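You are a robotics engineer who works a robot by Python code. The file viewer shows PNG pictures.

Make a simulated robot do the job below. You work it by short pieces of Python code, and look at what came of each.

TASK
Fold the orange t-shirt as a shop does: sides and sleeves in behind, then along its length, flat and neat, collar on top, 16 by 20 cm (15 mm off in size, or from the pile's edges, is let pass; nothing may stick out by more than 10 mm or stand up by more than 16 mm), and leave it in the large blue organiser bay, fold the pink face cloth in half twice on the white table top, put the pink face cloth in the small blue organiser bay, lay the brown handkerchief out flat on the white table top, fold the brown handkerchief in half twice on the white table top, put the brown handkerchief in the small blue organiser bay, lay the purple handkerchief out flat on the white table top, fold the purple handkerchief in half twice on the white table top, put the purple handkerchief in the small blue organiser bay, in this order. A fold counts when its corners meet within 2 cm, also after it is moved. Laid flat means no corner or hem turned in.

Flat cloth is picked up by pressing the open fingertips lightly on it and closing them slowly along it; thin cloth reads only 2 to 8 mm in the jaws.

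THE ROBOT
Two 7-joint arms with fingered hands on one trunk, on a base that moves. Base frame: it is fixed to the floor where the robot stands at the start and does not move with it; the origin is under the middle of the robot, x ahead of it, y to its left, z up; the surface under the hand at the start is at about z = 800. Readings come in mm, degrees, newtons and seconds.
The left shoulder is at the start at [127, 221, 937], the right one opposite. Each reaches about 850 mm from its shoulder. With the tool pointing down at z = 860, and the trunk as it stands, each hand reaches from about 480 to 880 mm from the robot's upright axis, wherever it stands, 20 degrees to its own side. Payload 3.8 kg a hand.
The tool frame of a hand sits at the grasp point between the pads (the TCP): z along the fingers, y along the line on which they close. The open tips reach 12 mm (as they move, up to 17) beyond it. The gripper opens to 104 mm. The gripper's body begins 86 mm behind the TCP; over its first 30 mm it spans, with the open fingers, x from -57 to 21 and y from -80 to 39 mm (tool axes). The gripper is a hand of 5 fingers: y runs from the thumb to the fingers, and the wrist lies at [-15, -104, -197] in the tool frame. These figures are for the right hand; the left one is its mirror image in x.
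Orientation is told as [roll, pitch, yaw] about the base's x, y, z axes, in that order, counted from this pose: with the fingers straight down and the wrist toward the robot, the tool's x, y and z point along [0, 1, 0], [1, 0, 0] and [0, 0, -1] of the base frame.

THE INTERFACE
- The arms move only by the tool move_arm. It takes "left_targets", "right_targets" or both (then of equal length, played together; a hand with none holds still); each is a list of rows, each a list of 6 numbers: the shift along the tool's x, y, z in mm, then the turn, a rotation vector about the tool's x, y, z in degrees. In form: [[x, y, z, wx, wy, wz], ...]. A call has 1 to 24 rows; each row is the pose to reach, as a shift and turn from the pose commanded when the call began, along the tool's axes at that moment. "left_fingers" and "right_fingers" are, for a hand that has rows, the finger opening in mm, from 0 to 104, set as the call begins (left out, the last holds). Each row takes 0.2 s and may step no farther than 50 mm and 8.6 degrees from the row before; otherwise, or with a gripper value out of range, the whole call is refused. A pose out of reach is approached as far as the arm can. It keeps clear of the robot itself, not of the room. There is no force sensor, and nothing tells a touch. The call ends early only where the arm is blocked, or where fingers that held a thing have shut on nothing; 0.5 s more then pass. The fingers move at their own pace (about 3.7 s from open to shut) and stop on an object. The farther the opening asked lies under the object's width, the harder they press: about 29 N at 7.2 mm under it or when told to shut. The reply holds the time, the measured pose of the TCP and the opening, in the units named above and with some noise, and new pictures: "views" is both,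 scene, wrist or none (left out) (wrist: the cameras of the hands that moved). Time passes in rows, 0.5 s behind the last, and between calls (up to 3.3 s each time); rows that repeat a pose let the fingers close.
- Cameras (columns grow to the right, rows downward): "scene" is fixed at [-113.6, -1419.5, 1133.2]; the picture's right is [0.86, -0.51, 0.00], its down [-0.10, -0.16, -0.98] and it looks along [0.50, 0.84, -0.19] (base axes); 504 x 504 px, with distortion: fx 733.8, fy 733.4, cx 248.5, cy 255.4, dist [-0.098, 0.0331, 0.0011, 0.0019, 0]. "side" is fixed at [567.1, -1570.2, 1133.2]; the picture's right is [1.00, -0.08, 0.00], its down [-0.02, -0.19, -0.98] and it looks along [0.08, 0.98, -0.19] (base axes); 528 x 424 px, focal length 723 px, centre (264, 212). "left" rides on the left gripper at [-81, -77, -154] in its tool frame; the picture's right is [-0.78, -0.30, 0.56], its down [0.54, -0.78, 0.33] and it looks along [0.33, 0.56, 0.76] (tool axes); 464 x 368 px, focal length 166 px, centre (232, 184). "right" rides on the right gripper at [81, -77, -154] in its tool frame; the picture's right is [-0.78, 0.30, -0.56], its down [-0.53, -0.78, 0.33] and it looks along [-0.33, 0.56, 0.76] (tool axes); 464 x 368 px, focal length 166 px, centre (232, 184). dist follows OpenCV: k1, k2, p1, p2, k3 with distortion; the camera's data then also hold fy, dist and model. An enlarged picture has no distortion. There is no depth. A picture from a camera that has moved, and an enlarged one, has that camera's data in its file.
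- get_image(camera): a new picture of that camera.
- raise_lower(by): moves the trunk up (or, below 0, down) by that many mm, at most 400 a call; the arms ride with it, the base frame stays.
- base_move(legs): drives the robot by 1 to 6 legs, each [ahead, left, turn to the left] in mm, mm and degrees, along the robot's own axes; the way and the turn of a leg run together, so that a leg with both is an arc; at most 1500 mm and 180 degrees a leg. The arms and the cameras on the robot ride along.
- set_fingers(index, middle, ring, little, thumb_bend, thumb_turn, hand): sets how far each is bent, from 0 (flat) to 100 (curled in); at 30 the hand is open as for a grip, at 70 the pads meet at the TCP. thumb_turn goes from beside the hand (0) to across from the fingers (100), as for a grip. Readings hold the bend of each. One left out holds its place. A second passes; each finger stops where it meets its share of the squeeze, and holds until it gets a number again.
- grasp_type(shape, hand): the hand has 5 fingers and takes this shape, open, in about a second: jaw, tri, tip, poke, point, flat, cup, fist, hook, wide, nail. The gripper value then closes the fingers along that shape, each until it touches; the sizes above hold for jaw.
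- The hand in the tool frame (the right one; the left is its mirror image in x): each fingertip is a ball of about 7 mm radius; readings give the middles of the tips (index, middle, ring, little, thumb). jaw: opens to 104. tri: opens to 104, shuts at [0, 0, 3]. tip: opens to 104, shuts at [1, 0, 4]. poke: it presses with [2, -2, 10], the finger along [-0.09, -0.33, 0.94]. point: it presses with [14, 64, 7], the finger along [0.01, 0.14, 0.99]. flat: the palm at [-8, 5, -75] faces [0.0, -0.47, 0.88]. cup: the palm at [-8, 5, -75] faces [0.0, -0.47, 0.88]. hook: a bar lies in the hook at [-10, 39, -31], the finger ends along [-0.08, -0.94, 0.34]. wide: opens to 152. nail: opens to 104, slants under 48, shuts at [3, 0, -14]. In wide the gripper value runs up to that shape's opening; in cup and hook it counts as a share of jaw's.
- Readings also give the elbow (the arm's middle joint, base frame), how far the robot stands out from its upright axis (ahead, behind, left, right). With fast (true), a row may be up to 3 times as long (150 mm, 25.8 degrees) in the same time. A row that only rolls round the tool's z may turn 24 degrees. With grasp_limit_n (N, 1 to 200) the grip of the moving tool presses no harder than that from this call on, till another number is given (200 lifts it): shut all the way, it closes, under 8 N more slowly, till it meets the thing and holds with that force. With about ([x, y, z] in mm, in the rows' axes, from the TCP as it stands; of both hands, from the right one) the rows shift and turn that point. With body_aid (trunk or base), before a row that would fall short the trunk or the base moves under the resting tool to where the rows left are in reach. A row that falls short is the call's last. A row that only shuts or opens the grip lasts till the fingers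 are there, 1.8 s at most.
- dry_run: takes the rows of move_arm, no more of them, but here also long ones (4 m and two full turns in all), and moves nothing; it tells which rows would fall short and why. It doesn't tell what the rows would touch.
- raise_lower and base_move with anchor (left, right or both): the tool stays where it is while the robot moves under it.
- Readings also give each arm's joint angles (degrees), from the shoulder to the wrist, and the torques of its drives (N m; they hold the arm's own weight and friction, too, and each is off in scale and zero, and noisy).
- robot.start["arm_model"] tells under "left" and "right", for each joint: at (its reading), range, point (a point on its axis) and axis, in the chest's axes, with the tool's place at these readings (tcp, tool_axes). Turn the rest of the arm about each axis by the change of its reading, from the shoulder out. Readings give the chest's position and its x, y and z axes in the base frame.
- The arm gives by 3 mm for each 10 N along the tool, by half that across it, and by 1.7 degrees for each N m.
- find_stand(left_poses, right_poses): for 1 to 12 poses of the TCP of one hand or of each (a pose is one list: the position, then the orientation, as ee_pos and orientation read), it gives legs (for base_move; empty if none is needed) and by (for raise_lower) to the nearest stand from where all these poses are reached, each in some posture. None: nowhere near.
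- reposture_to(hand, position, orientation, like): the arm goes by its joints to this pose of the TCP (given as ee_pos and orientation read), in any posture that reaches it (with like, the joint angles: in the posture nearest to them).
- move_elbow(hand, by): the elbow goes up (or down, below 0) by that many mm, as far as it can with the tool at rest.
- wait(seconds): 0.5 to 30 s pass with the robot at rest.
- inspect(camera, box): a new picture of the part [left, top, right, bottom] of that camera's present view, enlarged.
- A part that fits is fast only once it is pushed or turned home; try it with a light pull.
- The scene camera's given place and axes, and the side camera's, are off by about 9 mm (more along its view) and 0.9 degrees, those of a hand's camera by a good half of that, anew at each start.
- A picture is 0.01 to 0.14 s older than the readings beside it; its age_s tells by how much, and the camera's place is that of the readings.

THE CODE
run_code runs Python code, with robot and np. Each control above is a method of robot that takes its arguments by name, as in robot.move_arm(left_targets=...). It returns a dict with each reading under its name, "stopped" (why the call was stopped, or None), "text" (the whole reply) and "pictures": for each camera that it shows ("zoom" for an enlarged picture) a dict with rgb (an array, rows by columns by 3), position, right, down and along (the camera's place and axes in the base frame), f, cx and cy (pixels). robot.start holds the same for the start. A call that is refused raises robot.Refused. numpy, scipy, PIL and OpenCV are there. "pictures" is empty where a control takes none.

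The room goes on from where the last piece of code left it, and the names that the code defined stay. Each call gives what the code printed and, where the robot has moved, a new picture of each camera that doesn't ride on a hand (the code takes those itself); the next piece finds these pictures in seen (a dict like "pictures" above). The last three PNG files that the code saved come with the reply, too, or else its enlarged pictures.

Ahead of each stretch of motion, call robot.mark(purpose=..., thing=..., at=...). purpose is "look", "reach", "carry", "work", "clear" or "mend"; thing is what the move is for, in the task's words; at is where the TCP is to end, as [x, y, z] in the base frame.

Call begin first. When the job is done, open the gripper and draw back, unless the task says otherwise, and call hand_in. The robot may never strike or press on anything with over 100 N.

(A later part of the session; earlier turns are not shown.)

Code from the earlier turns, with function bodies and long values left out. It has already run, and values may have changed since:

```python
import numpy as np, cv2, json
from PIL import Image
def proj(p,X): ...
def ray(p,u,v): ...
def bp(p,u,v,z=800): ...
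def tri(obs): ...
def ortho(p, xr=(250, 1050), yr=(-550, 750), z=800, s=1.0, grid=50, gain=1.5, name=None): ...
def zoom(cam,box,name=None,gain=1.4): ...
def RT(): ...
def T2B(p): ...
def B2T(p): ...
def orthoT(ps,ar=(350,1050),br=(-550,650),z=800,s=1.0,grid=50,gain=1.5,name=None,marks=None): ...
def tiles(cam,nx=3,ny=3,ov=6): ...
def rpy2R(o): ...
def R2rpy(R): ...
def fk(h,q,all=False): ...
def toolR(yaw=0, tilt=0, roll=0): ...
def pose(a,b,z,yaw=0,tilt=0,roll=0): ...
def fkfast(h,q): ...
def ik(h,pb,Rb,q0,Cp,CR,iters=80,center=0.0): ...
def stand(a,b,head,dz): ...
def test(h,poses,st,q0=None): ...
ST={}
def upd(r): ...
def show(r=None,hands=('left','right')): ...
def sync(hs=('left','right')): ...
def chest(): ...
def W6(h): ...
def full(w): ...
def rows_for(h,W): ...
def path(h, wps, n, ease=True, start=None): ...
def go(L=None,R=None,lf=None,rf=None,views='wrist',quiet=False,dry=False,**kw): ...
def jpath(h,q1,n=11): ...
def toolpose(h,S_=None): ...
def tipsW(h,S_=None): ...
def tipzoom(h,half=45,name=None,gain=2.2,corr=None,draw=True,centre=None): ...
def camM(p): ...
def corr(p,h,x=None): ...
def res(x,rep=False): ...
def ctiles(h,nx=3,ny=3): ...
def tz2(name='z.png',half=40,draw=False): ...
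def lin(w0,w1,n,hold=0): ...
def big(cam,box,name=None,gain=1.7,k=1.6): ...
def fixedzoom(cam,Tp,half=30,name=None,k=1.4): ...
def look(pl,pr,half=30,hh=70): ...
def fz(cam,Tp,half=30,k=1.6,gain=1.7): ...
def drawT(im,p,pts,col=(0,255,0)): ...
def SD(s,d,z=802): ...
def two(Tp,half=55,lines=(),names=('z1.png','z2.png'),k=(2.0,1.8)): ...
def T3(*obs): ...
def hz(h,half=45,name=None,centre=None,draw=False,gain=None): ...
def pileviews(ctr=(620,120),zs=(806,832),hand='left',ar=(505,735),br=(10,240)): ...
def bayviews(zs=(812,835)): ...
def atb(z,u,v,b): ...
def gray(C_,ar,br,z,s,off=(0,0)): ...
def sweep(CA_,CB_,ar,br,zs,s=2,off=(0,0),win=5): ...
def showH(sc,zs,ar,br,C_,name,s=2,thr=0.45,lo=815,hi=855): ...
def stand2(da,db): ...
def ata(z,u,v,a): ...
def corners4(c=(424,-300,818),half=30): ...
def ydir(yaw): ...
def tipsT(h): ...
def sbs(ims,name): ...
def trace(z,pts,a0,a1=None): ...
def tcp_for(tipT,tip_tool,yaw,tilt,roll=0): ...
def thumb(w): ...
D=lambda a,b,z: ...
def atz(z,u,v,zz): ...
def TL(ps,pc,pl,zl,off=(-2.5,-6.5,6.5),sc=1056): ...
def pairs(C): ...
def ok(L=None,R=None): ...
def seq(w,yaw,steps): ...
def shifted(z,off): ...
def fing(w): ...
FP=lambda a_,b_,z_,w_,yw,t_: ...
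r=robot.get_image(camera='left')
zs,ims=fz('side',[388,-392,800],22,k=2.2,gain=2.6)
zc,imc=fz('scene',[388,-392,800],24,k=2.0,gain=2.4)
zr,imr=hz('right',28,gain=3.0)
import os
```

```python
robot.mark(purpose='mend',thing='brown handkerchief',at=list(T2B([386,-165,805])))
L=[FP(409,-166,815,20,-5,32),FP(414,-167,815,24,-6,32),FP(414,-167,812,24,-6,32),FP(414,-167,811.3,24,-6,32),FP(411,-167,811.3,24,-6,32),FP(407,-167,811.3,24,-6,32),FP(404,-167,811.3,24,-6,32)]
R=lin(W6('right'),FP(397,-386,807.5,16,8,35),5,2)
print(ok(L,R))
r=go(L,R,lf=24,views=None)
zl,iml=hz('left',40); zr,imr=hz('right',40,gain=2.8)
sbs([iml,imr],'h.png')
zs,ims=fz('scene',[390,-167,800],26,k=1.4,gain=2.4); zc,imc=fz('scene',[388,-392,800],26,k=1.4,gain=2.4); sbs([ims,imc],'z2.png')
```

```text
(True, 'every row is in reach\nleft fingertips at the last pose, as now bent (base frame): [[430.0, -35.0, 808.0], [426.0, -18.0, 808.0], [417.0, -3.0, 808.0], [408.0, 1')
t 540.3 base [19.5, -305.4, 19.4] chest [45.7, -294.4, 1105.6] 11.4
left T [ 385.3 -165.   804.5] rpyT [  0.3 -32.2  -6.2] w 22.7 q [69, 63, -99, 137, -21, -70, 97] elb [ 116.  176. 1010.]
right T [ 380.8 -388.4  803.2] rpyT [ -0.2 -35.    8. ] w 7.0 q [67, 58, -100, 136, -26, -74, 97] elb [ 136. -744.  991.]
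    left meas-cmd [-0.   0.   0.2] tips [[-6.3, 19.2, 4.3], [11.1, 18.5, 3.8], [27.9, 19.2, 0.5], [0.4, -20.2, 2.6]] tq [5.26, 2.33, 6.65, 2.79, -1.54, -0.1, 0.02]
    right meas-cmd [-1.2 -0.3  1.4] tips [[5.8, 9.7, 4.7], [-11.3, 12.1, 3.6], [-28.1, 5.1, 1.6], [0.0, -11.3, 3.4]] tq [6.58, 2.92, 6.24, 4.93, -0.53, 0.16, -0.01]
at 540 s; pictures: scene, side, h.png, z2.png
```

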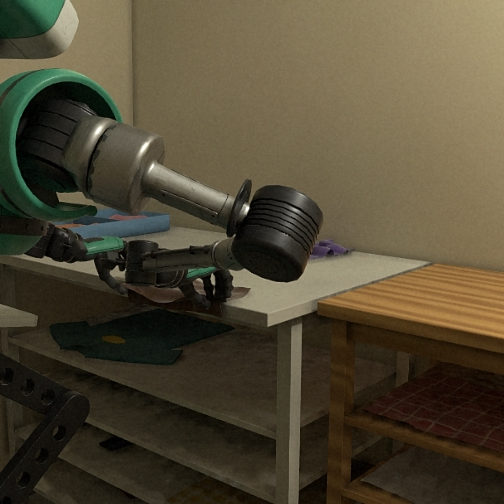

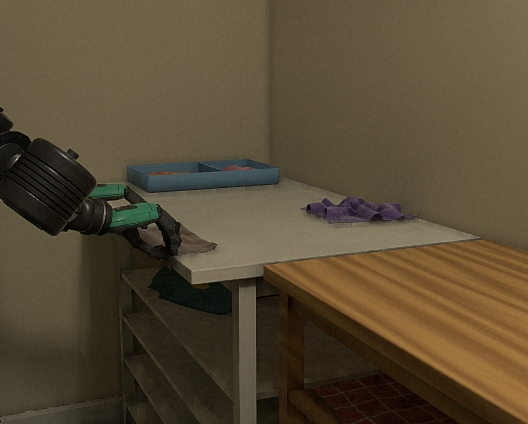

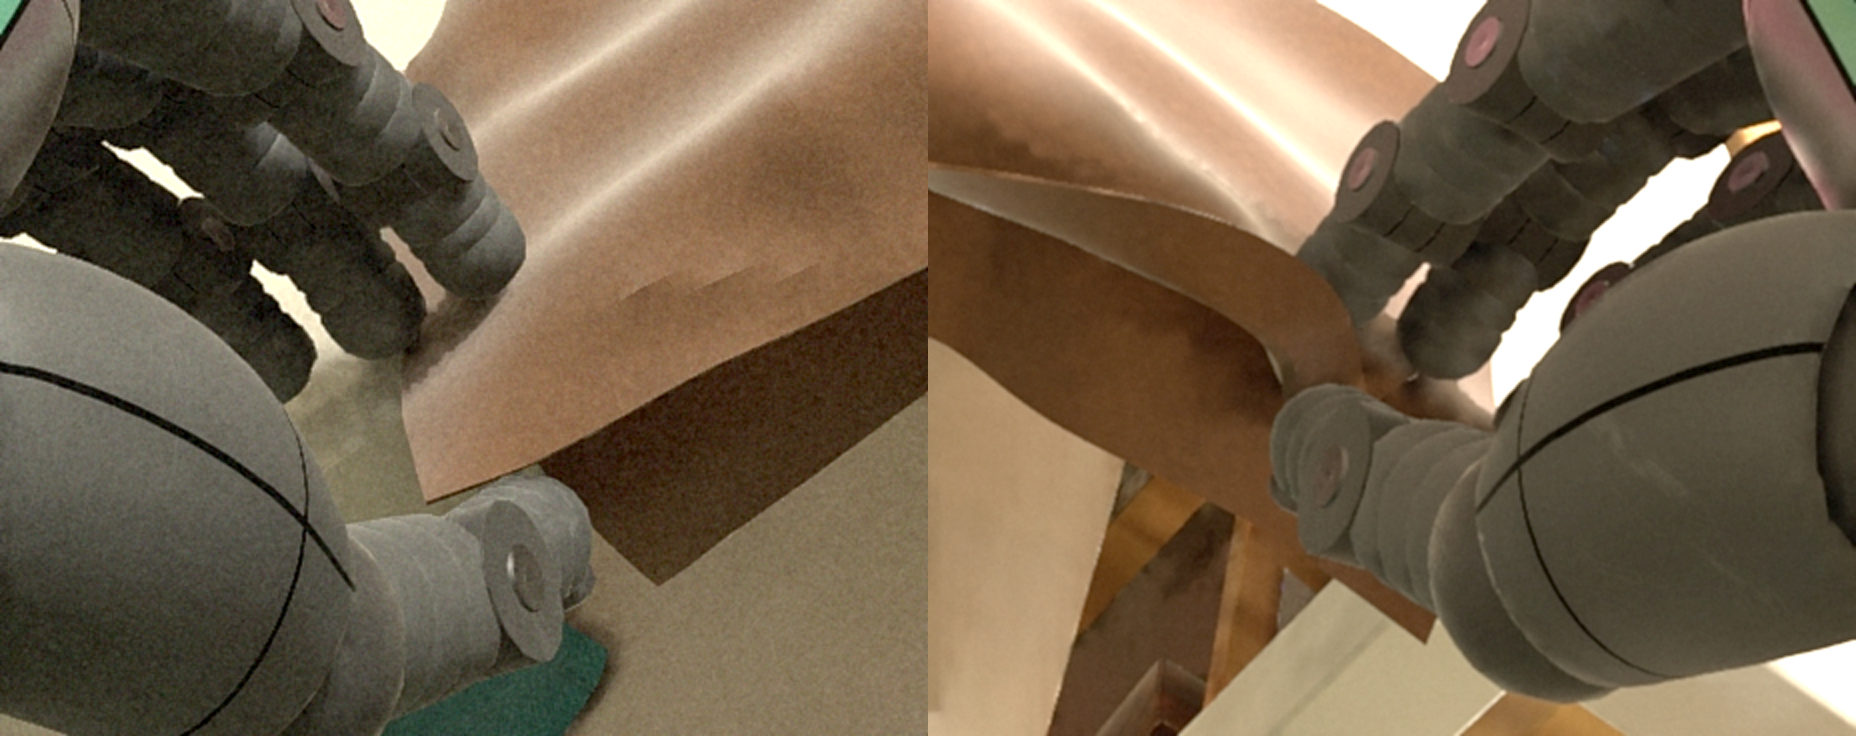

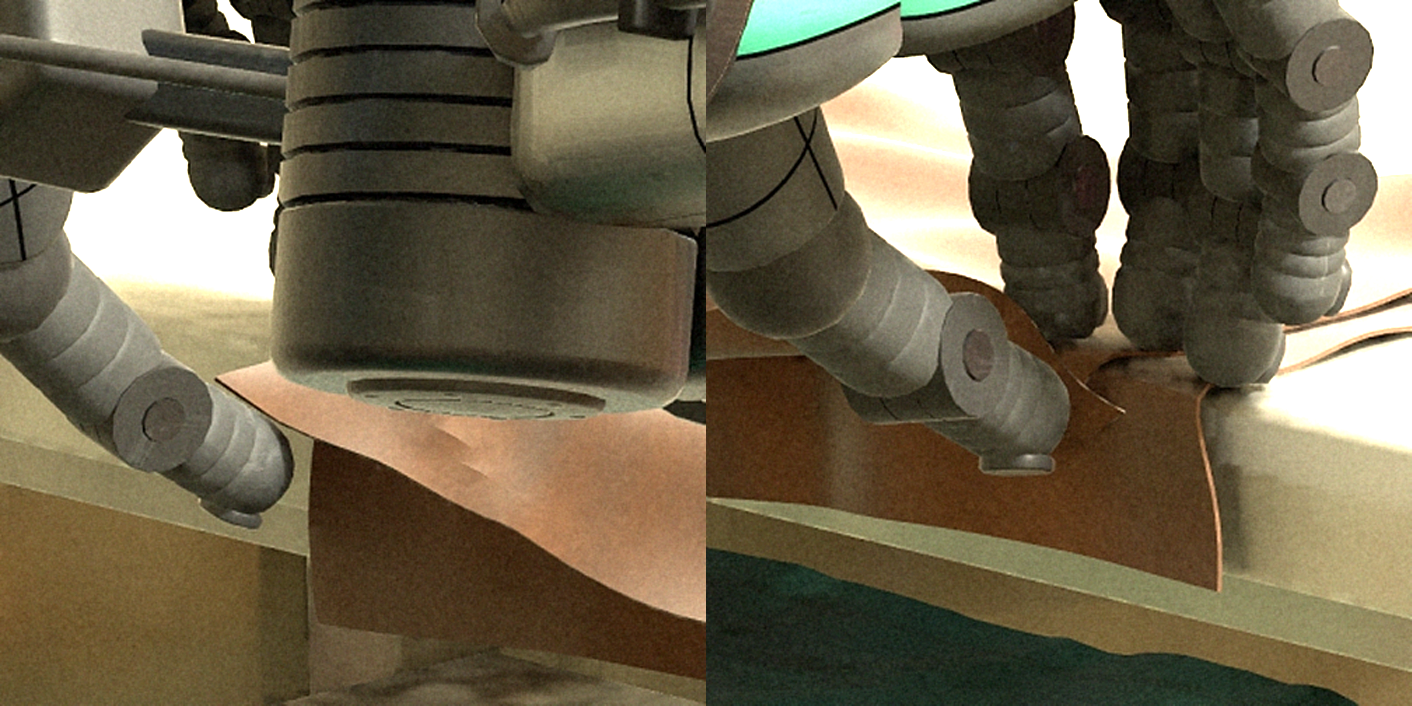

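```python
wl=W6('left'); 
L=[wl,wl]+lin(wl,FP(397,-167,812.0,0,-7,32),4,4)
r0=W6('right'); r1=np.array([380.5,-383,804,10,35,0]); r2=np.array([378.5,-383,802.3,10,35,0])
print(ok(L,lin(r0,r1,2)+lin(r1,r2,3,5)))
r=go(None,lin(r0,r1,2),views=None,quiet=True)
r=go(L[2:],lin(r1,r2,3,5),lf=0,rf=0,views=None,grasp_limit_n=7)
zl,iml=hz('left',40); zr,imr=hz('right',40,gain=2.8)
sbs([iml,imr],'h.png')
zs,ims=fz('scene',[390,-167,800],26,k=1.4,gain=2.4); zc,imc=fz('scene',[388,-392,800],26,k=1.4,gain=2.4); sbs([ims,imc],'z2.png')
```

```text
(True, 'every row is in reach\nleft fingertips at the last pose, as now bent (base frame): [[440.0, -33.0, 818.0], [436.0, -17.0, 818.0], [431.0, 0.0, 822.0], [423.0, 13')
t 542.8 base [19.5, -305.4, 19.4] chest [45.5, -294.8, 1105.8] 11.4
left T [ 387.8 -166.1  813.3] rpyT [  0.4 -32.4  -7.3] w 0.0 q [70, 64, -98, 138, -19, -69, 96] elb [ 114.  178. 1014.]
right T [ 377.9 -382.7  804. ] rpyT [ -0.1 -35.2  10.2] w 6.2 q [67, 58, -100, 136, -27, -72, 97] elb [ 135. -746.  993.]
    left meas-cmd [-0.6 -0.2  2. ] tips [[-6.5, 4.1, 4.2], [11.7, 4.2, 4.9], [28.3, -0.4, 0.0], [1.5, -7.2, 2.8]] tq [4.83, 2.27, 5.5, 2.51, -0.51, 0.01, -0.02]
    right meas-cmd [-0.6  0.3  1.7] tips [[6.2, 8.0, 3.6], [-11.1, 9.7, 2.7], [-28.5, 4.0, 1.3], [0.2, -6.8, 0.8]] tq [6.22, 3.22, 6.37, 5.07, -0.54, 0.1, 0.04]
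at 543 s; pictures: scene, side, h.png, z2.png
```

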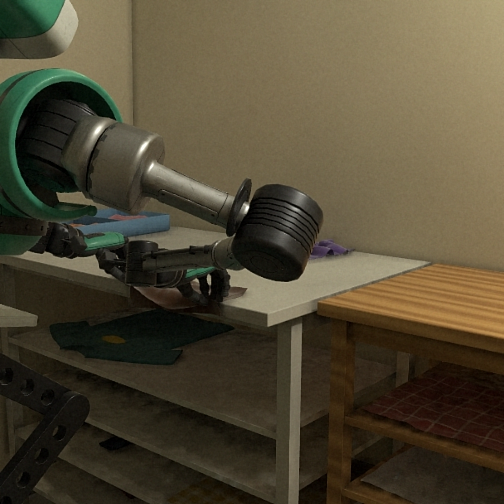

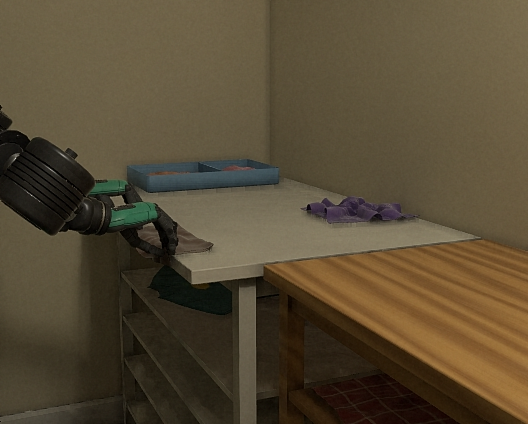

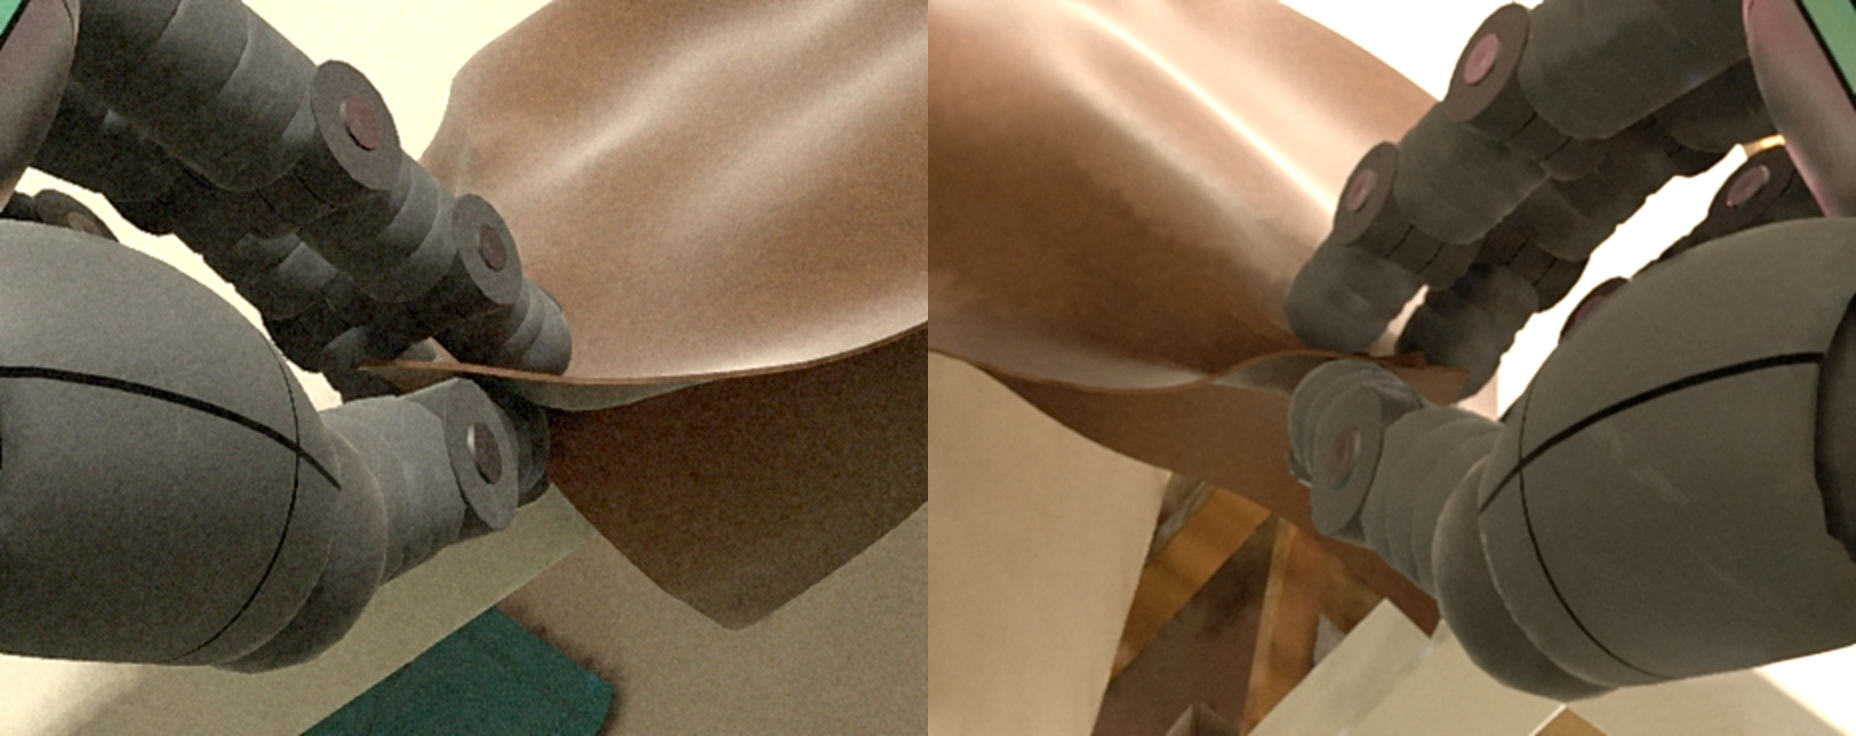

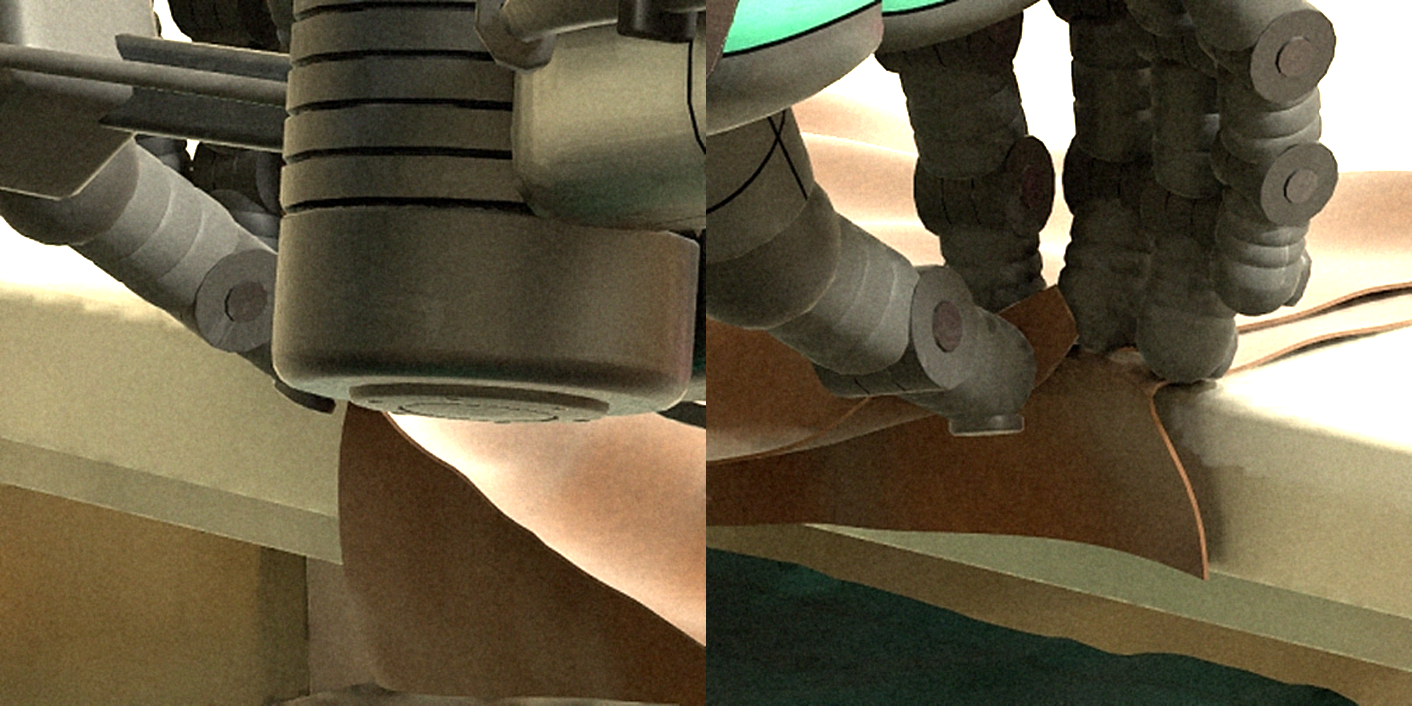

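```python
robot.mark(purpose='work',thing='brown handkerchief',at=list(T2B([425,-275,860])))
l0=W6('left'); r0=W6('right')
L=path('left',[[391,-166,824,-7,32,0],[420,-166,862,-7,28,0]],8); R=path('right',[[382,-383,817,10,34,0],[422,-383,862,8,28,0]],8)
print(ok(L,R))
r=go(L,R,views=None)
zl,iml=hz('left',70); zr,imr=hz('right',70,gain=2.6)
sbs([iml,imr],'h.png')
zs,zc=two([440,-280,820],60)
```

```text
(True, 'every row is in reach\nleft fingertips at the last pose, as now bent (base frame): [[457.0, -27.0, 861.0], [454.0, -9.0, 860.0], [444.0, 6.0, 862.0], [437.0, 19.')
t 544.9 base [19.5, -305.4, 19.4] chest [46.3, -294.3, 1105.2] 11.4
left T [ 419.6 -166.4  863. ] rpyT [ -0.2 -28.2  -6.9] w 0.0 q [80, 64, -92, 138, 2, -67, 88] elb [ 128.  178. 1040.]
right T [ 421.7 -382.7  862.7] rpyT [ -0.  -28.3   8.2] w 6.2 q [79, 57, -91, 136, 1, -72, 87] elb [ 160. -742. 1026.]
    left meas-cmd [-0.4 -0.4  1. ] tips [[-6.5, 4.1, 4.2], [11.2, 2.9, 5.0], [28.3, -0.4, 0.0], [1.5, -7.2, 2.8]] tq [6.0, 1.44, 8.18, 1.82, -1.6, 0.03, 0.06]
    right meas-cmd [-0.3  0.3  0.7] tips [[5.8, 6.9, 3.7], [-11.1, 9.7, 2.7], [-28.5, 4.0, 1.3], [0.2, -6.8, 0.8]] tq [8.7, 1.86, 8.73, 2.9, -1.14, 0.12, 0.01]
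at 545 s; pictures: scene, side, h.png, z1.png, z2.png
```

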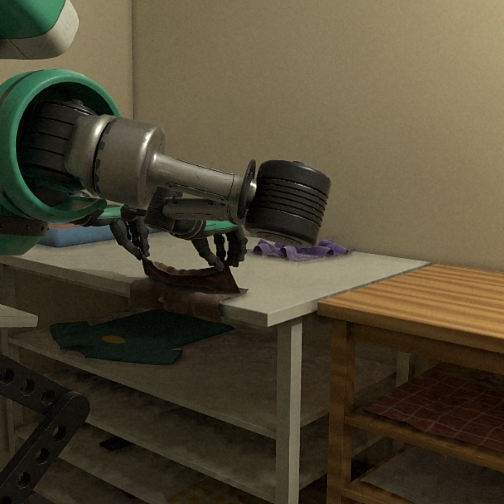

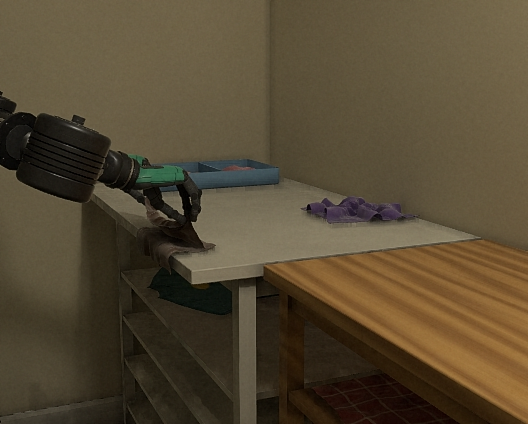

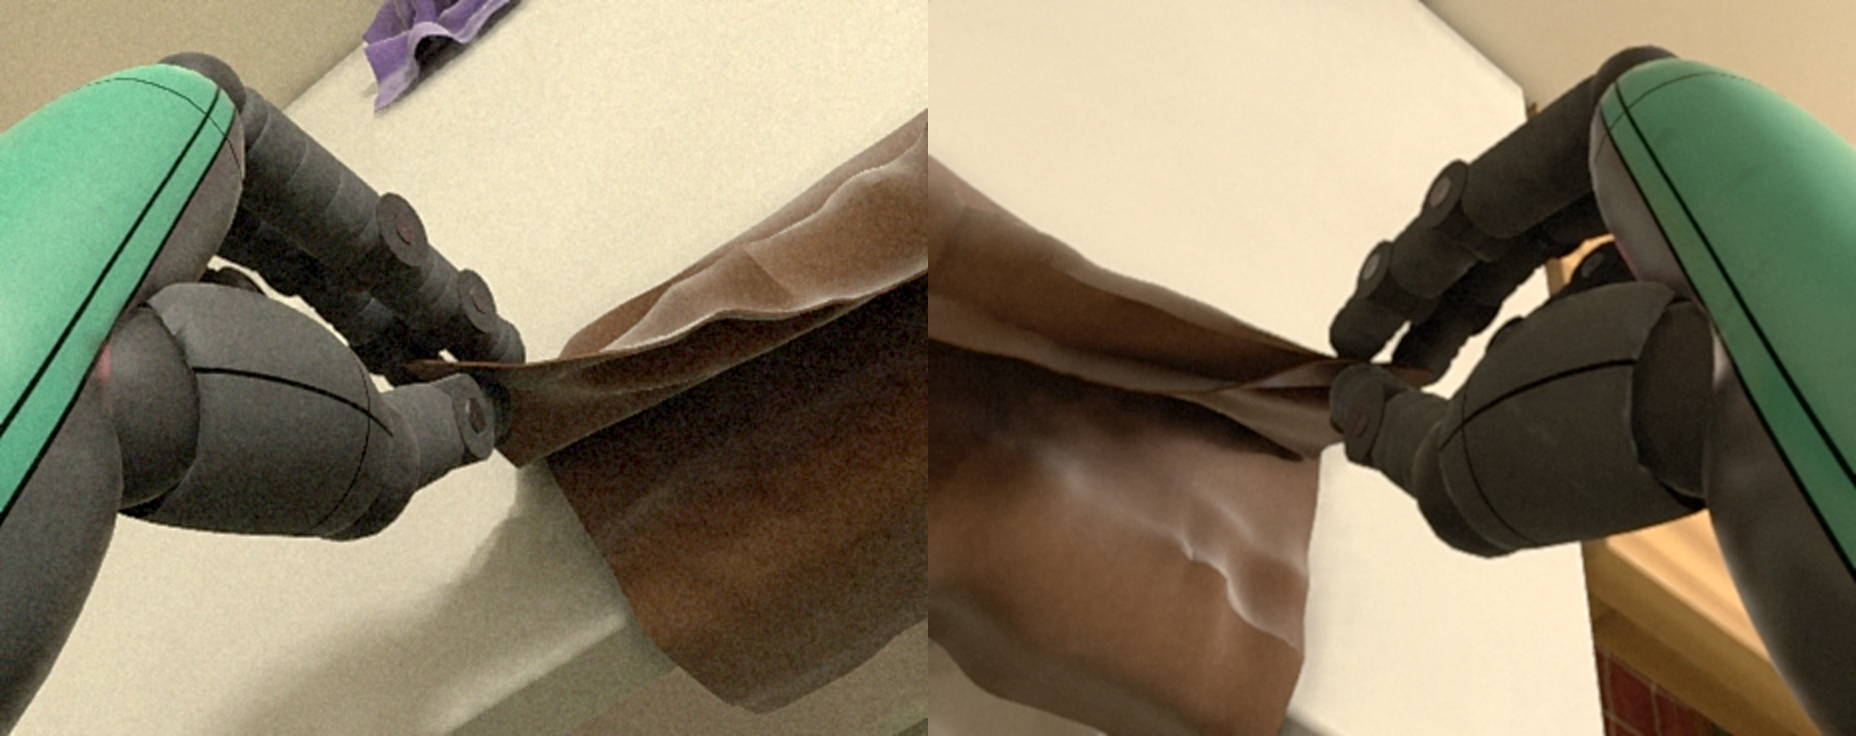

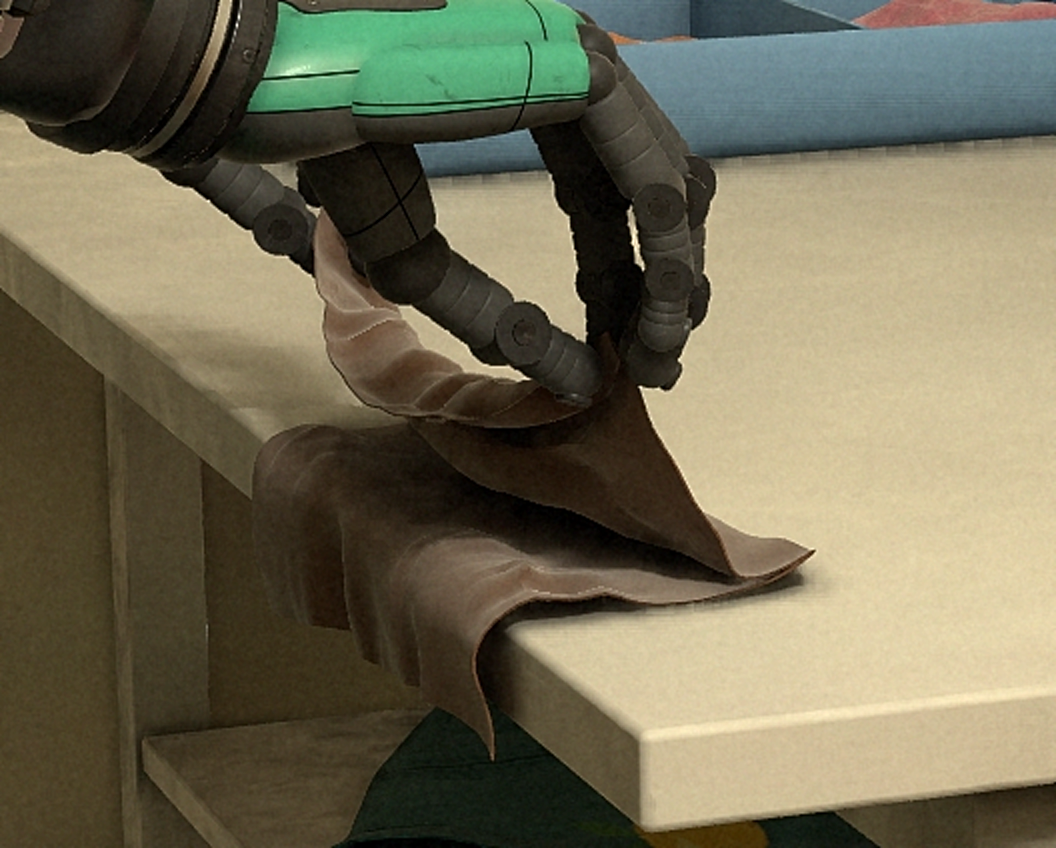

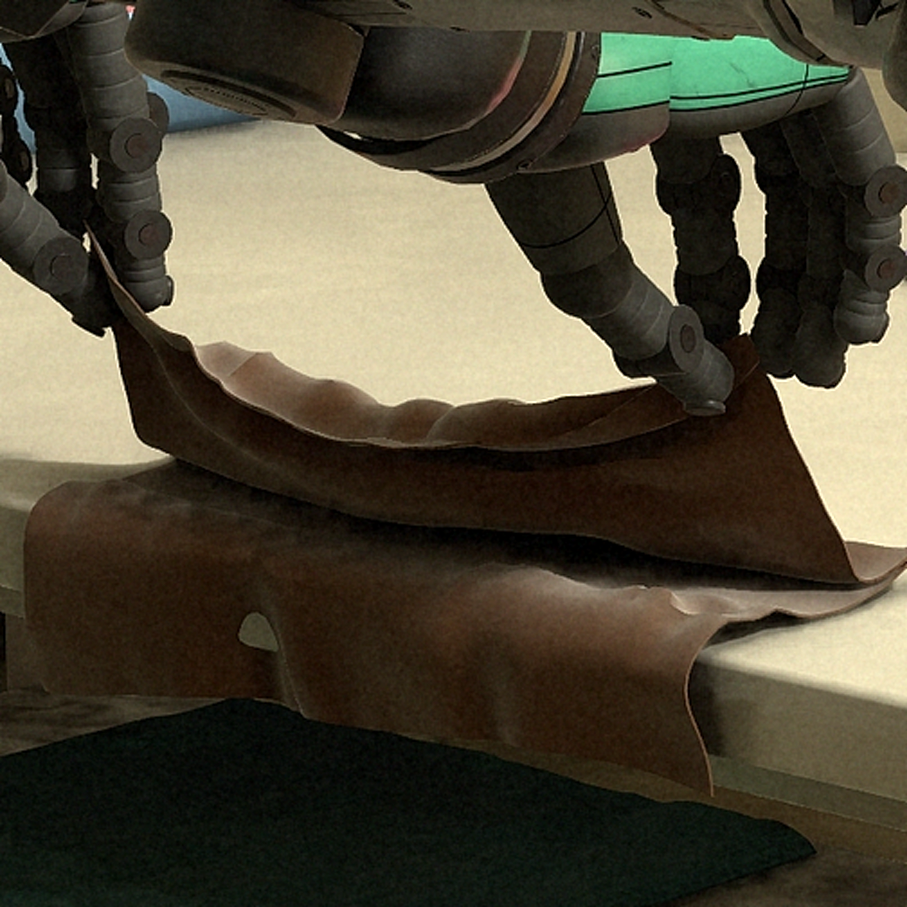

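```python
robot.mark(purpose='work',thing='brown handkerchief',at=list(T2B([622,-275,897])))
P=[(468,905,25),(518,940,22),(562,937,18),(598,918,15),(622,900,13)]
L=path('left',[[a-2,-162.5,z-5,-7,t,0] for a,z,t in P],18); R=path('right',[[a,-386,z,8,t,0] for a,z,t in P],18)
print(ok(L,R))
r=go(L,R,views=None)
zl,iml=hz('left',120); zr,imr=hz('right',120,gain=2.4)
sbs([iml,imr],'h.png')
zs,zc=two([540,-280,840],75)
```

```text
(True, 'every row is in reach\nleft fingertips at the last pose, as now bent (base frame): [[645.0, 42.0, 893.0], [640.0, 59.0, 891.0], [632.0, 75.0, 895.0], [628.0, 88.')
t 549.0 base [19.5, -305.4, 19.4] chest [46.1, -294.4, 1106.4] 11.4
left T [ 619.5 -163.2  895.2] rpyT [  0.1 -13.2  -6.9] w 0.0 q [94, 38, -86, 86, 46, -54, 53] elb [ 229.   88. 1070.]
right T [ 621.  -385.5  900.1] rpyT [ -0.1 -13.    8.2] w 6.2 q [92, 34, -82, 84, 45, -57, 53] elb [ 244. -652. 1063.]
    left meas-cmd [-0.5 -0.7  0.2] tips [[-6.5, 4.1, 4.2], [11.2, 2.9, 5.0], [28.3, -0.4, 0.0], [1.3, -6.0, 2.9]] tq [11.18, 0.65, 10.28, 0.36, -1.0, 0.43, 0.04]
    right meas-cmd [-1.   0.5  0.1] tips [[5.8, 6.9, 3.7], [-11.1, 9.7, 2.7], [-28.5, 4.0, 1.3], [0.2, -6.8, 0.8]] tq [14.18, 2.31, 10.73, 1.63, -0.76, 0.68, 0.06]
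at 549 s; pictures: scene, side, h.png, z1.png, z2.png
```

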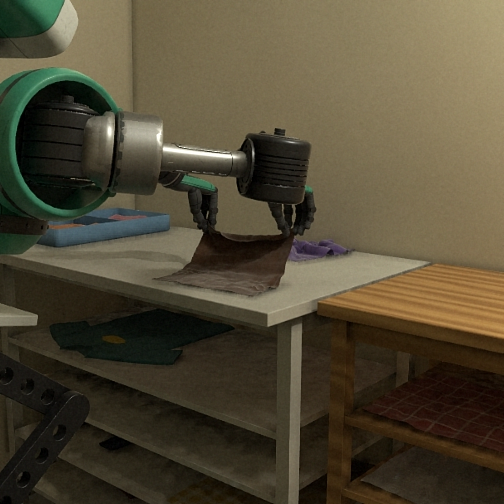

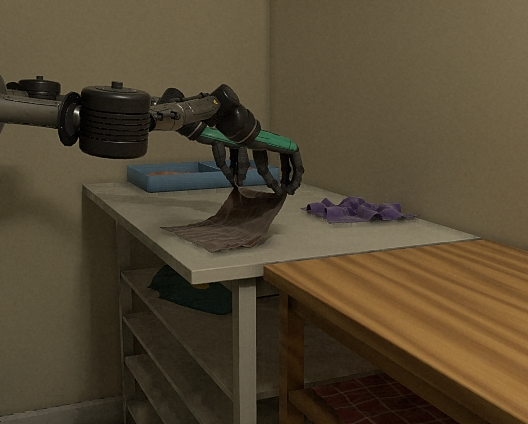

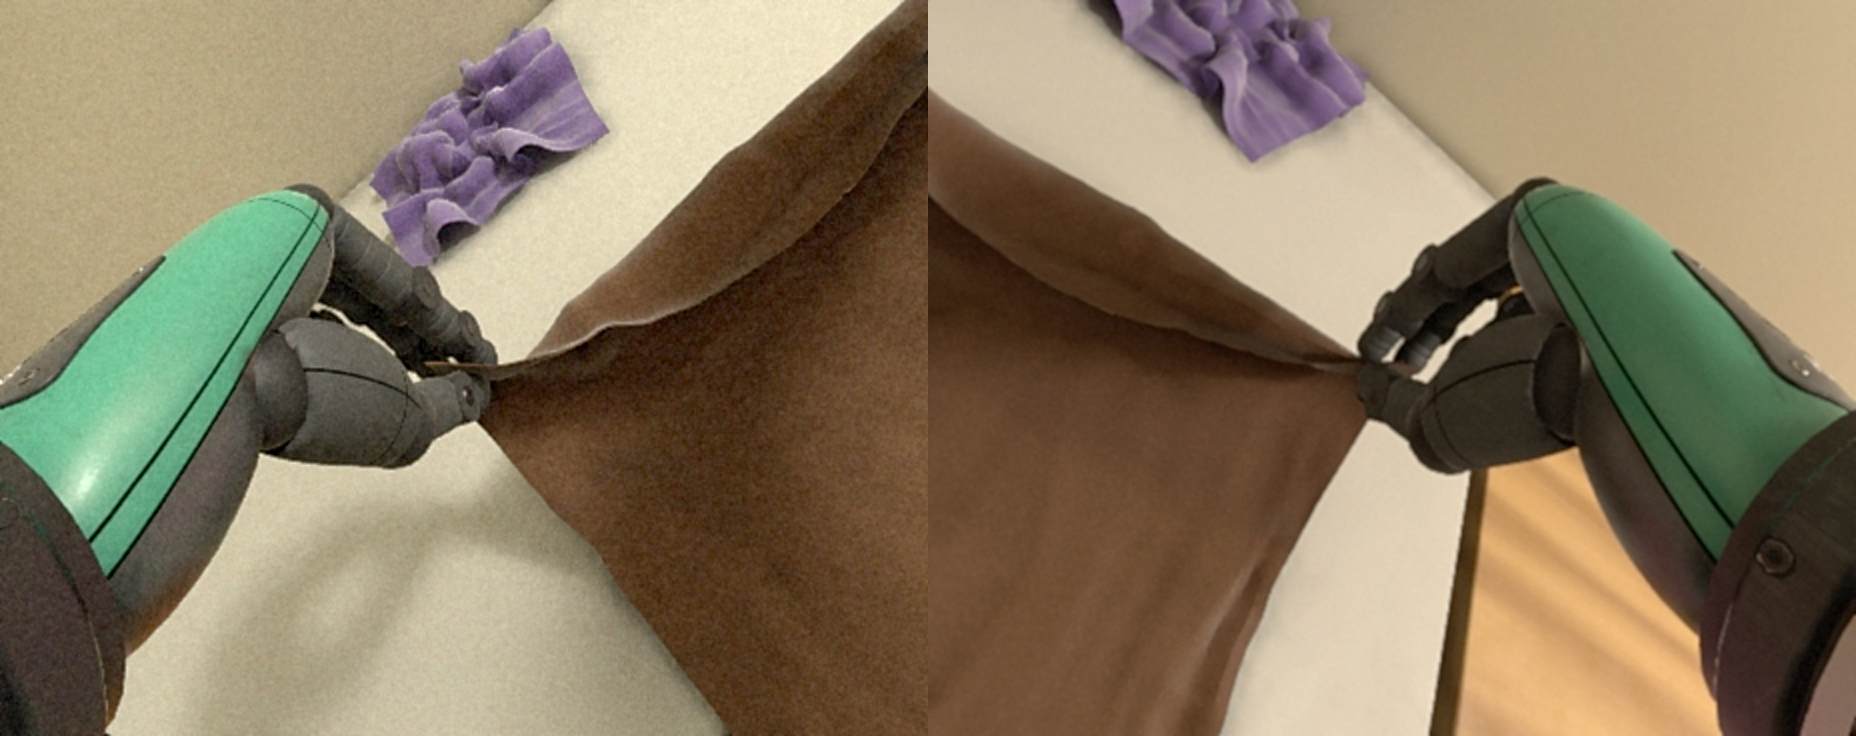

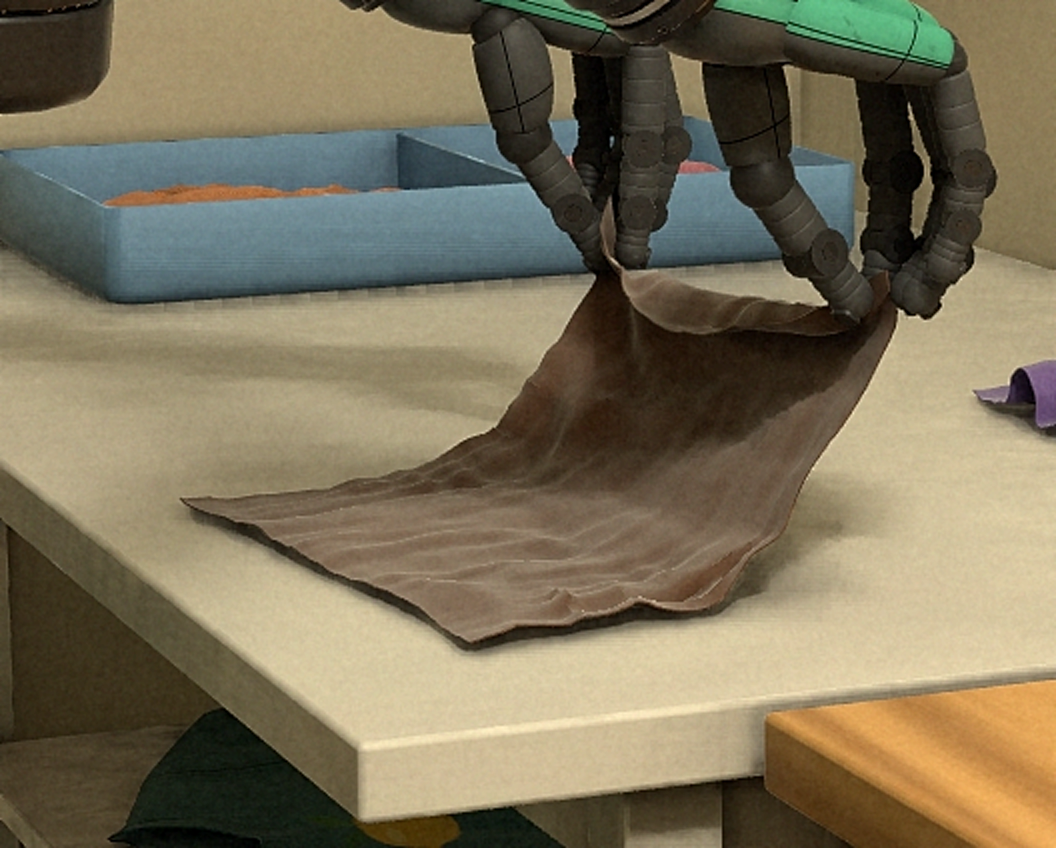

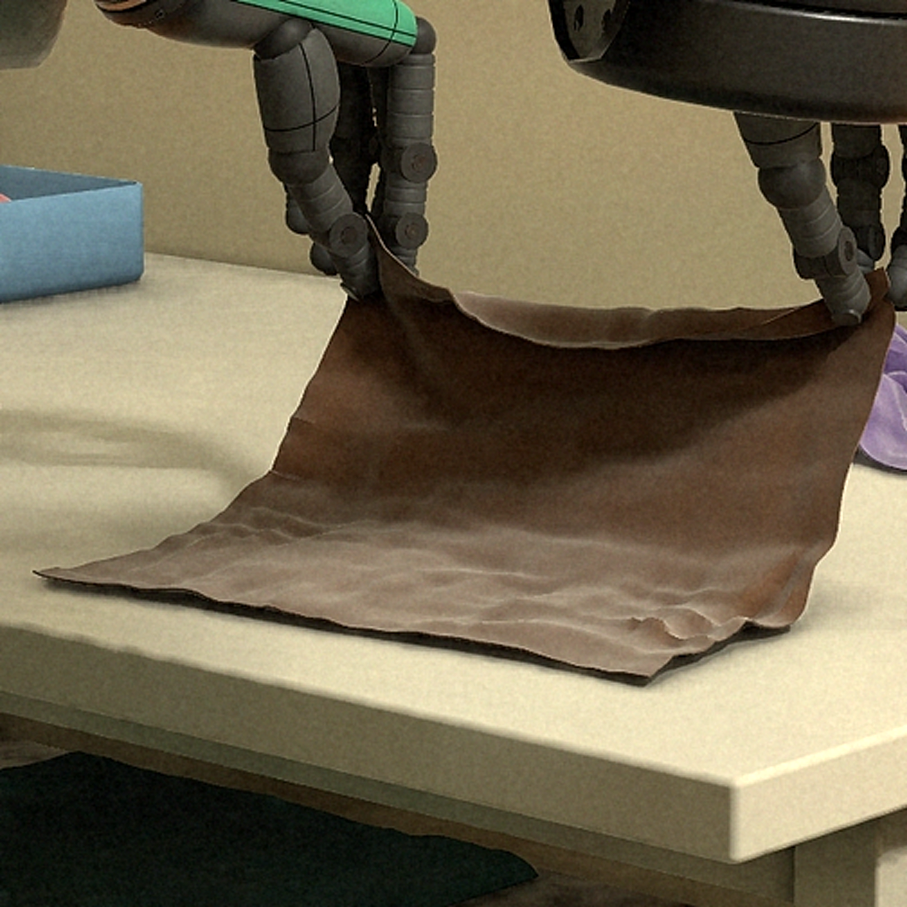

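```python
NL=T3((zs,181,499),(zc,33,572)); NR=T3((zs,472,645),(zc,648,684))
TR=T3((zs,886,272),(zc,884,270)); 
print('right side'); 
for a_,b_ in [((640,602),(747,622)),((720,606),(803,617)),((786,530),(835,540))]: T3((zs,)+a_,(zc,)+b_)
print('left side')
for a_,b_ in [((497,427),(272,470)),((597,272),(349,298))]: T3((zs,)+a_,(zc,)+b_)
TL=T3((zs,612,196),(zc,366,215))
print('thumb R',); T3((zs,853,298),(zc,846,298)); print(np.round(tipsT('right')[4],1))
print('thumb L',); T3((zs,600,252),(zc,362,276)); print(np.round(tipsT('left')[4],1))
print(np.linalg.norm(NL-NR),np.linalg.norm(TL-TR))
```

```text
[ 434.9 -176.6  801.5] [array([-0.2, -0.5]), array([0.3, 0.4])]
[ 461.2 -434.1  800. ] [array([-0.2,  1.3]), array([ 0.2, -1.6])]
[ 629.5 -396.8  908.3] [array([-0.2,  0. ]), array([ 0.3, -0.2])]
right side
[ 526.  -421.5  805.9] [array([-0.2, -0.7]), array([0.4, 0.6])]
[ 555.4 -421.7  802.1] [array([-0.1, -2. ]), array([0.5, 1.9])]
[ 584.3 -412.2  823.1] [array([-0.2,  0.6]), array([ 0.3, -0.8])]
left side
[ 570.9 -157.4  815.1] [array([-0.2, -0.4]), array([0.3, 0.3])]
[ 615.8 -154.3  874.3] [array([-0.2, -0.1]), array([ 0.3, -0. ])]
[ 620.9 -158.5  905.6] [array([-0.2, -0.6]), array([0.3, 0.5])]
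thumb R
[ 621.5 -386.7  898.3] [array([-0.2, -0.4]), array([0.3, 0.3])]
[ 614.6 -386.2  897.8]
thumb L
[ 613.7 -163.3  883.9] [array([-0.2, -0.2]), array([0.3, 0. ])]
[ 614.5 -161.3  891. ]
258.857920174921 238.40526443714415
at 549 s; pictures: none, as the robot has not moved
```

```python
e=np.array([np.cos(np.radians(6.5)),np.sin(np.radians(6.5))])
L0=np.array([457,-185.5])-20*e; R0_=np.array([463,-415.5])-10*e
def LP(u,h,t,db=0): p=L0+u*e; return [p[0],p[1]+db,804.5+h+3,-1,t,0]
def RP(u,h,t,db=0): p=R0_+u*e; return [p[0],p[1]+db,798.5+h+3,14,t,0]
robot.mark(purpose='work',thing='brown handkerchief',at=list(T2B([490,-298,845])))
L=path('left',[LP(140,95,14),LP(112,87,15),LP(84,68,15),LP(56,45,15)],16); R=path('right',[RP(139,105,14,1),RP(108,97,15),RP(76,75,15),RP(46,47,15)],16)
print(np.round(np.linalg.norm(np.array(L)[:,:3]-np.array(R)[:,:3],axis=1),1))
print(ok(L,R))
r=go(L,R,views=None)
zl,iml=hz('left',100); zr,imr=hz('right',100,gain=2.4)
sbs([iml,imr],'h.png')
zs,zc=two([510,-300,820],65)
```

```text
[224.5 225.7 226.9 228.1 229.1 229.7 229.9 230.1 230.3 230.3 230.2 230.2
 230.2 230.2 230.1 230.1]
(True, 'every row is in reach\nleft fingertips at the last pose, as now bent (base frame): [[531.0, -17.0, 850.0], [525.0, 0.0, 849.0], [515.0, 14.0, 853.0], [509.0, 27.')
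t 552.8 base [19.5, -305.4, 19.4] chest [46.0, -294.4, 1106.0] 11.4
left T [ 492.6 -181.7  853.2] rpyT [  0.1 -14.8  -0.9] w 0.0 q [89, 48, -91, 117, 28, -69, 80] elb [ 195.  129. 1053.]
right T [ 497.6 -411.1  848.9] rpyT [  0.3 -14.9  14.1] w 5.6 q [84, 55, -85, 116, 32, -54, 64] elb [ 172. -736. 1044.]
    left meas-cmd [-0.2 -0.2  0.7] tips [[-6.5, 4.1, 4.2], [11.2, 2.9, 5.0], [28.3, -0.4, 0.0], [1.3, -6.0, 2.9]] tq [9.02, 0.23, 9.86, 0.44, -1.17, 0.11, -0.03]
    right meas-cmd [-1.2  0.3  0.4] tips [[5.8, 6.9, 3.7], [-10.9, 9.0, 2.8], [-28.5, 4.0, 1.3], [0.2, -6.8, 0.8]] tq [10.83, 2.42, 10.39, 1.94, -0.7, 0.46, 0.01]
at 553 s; pictures: scene, side, h.png, z1.png, z2.png
```

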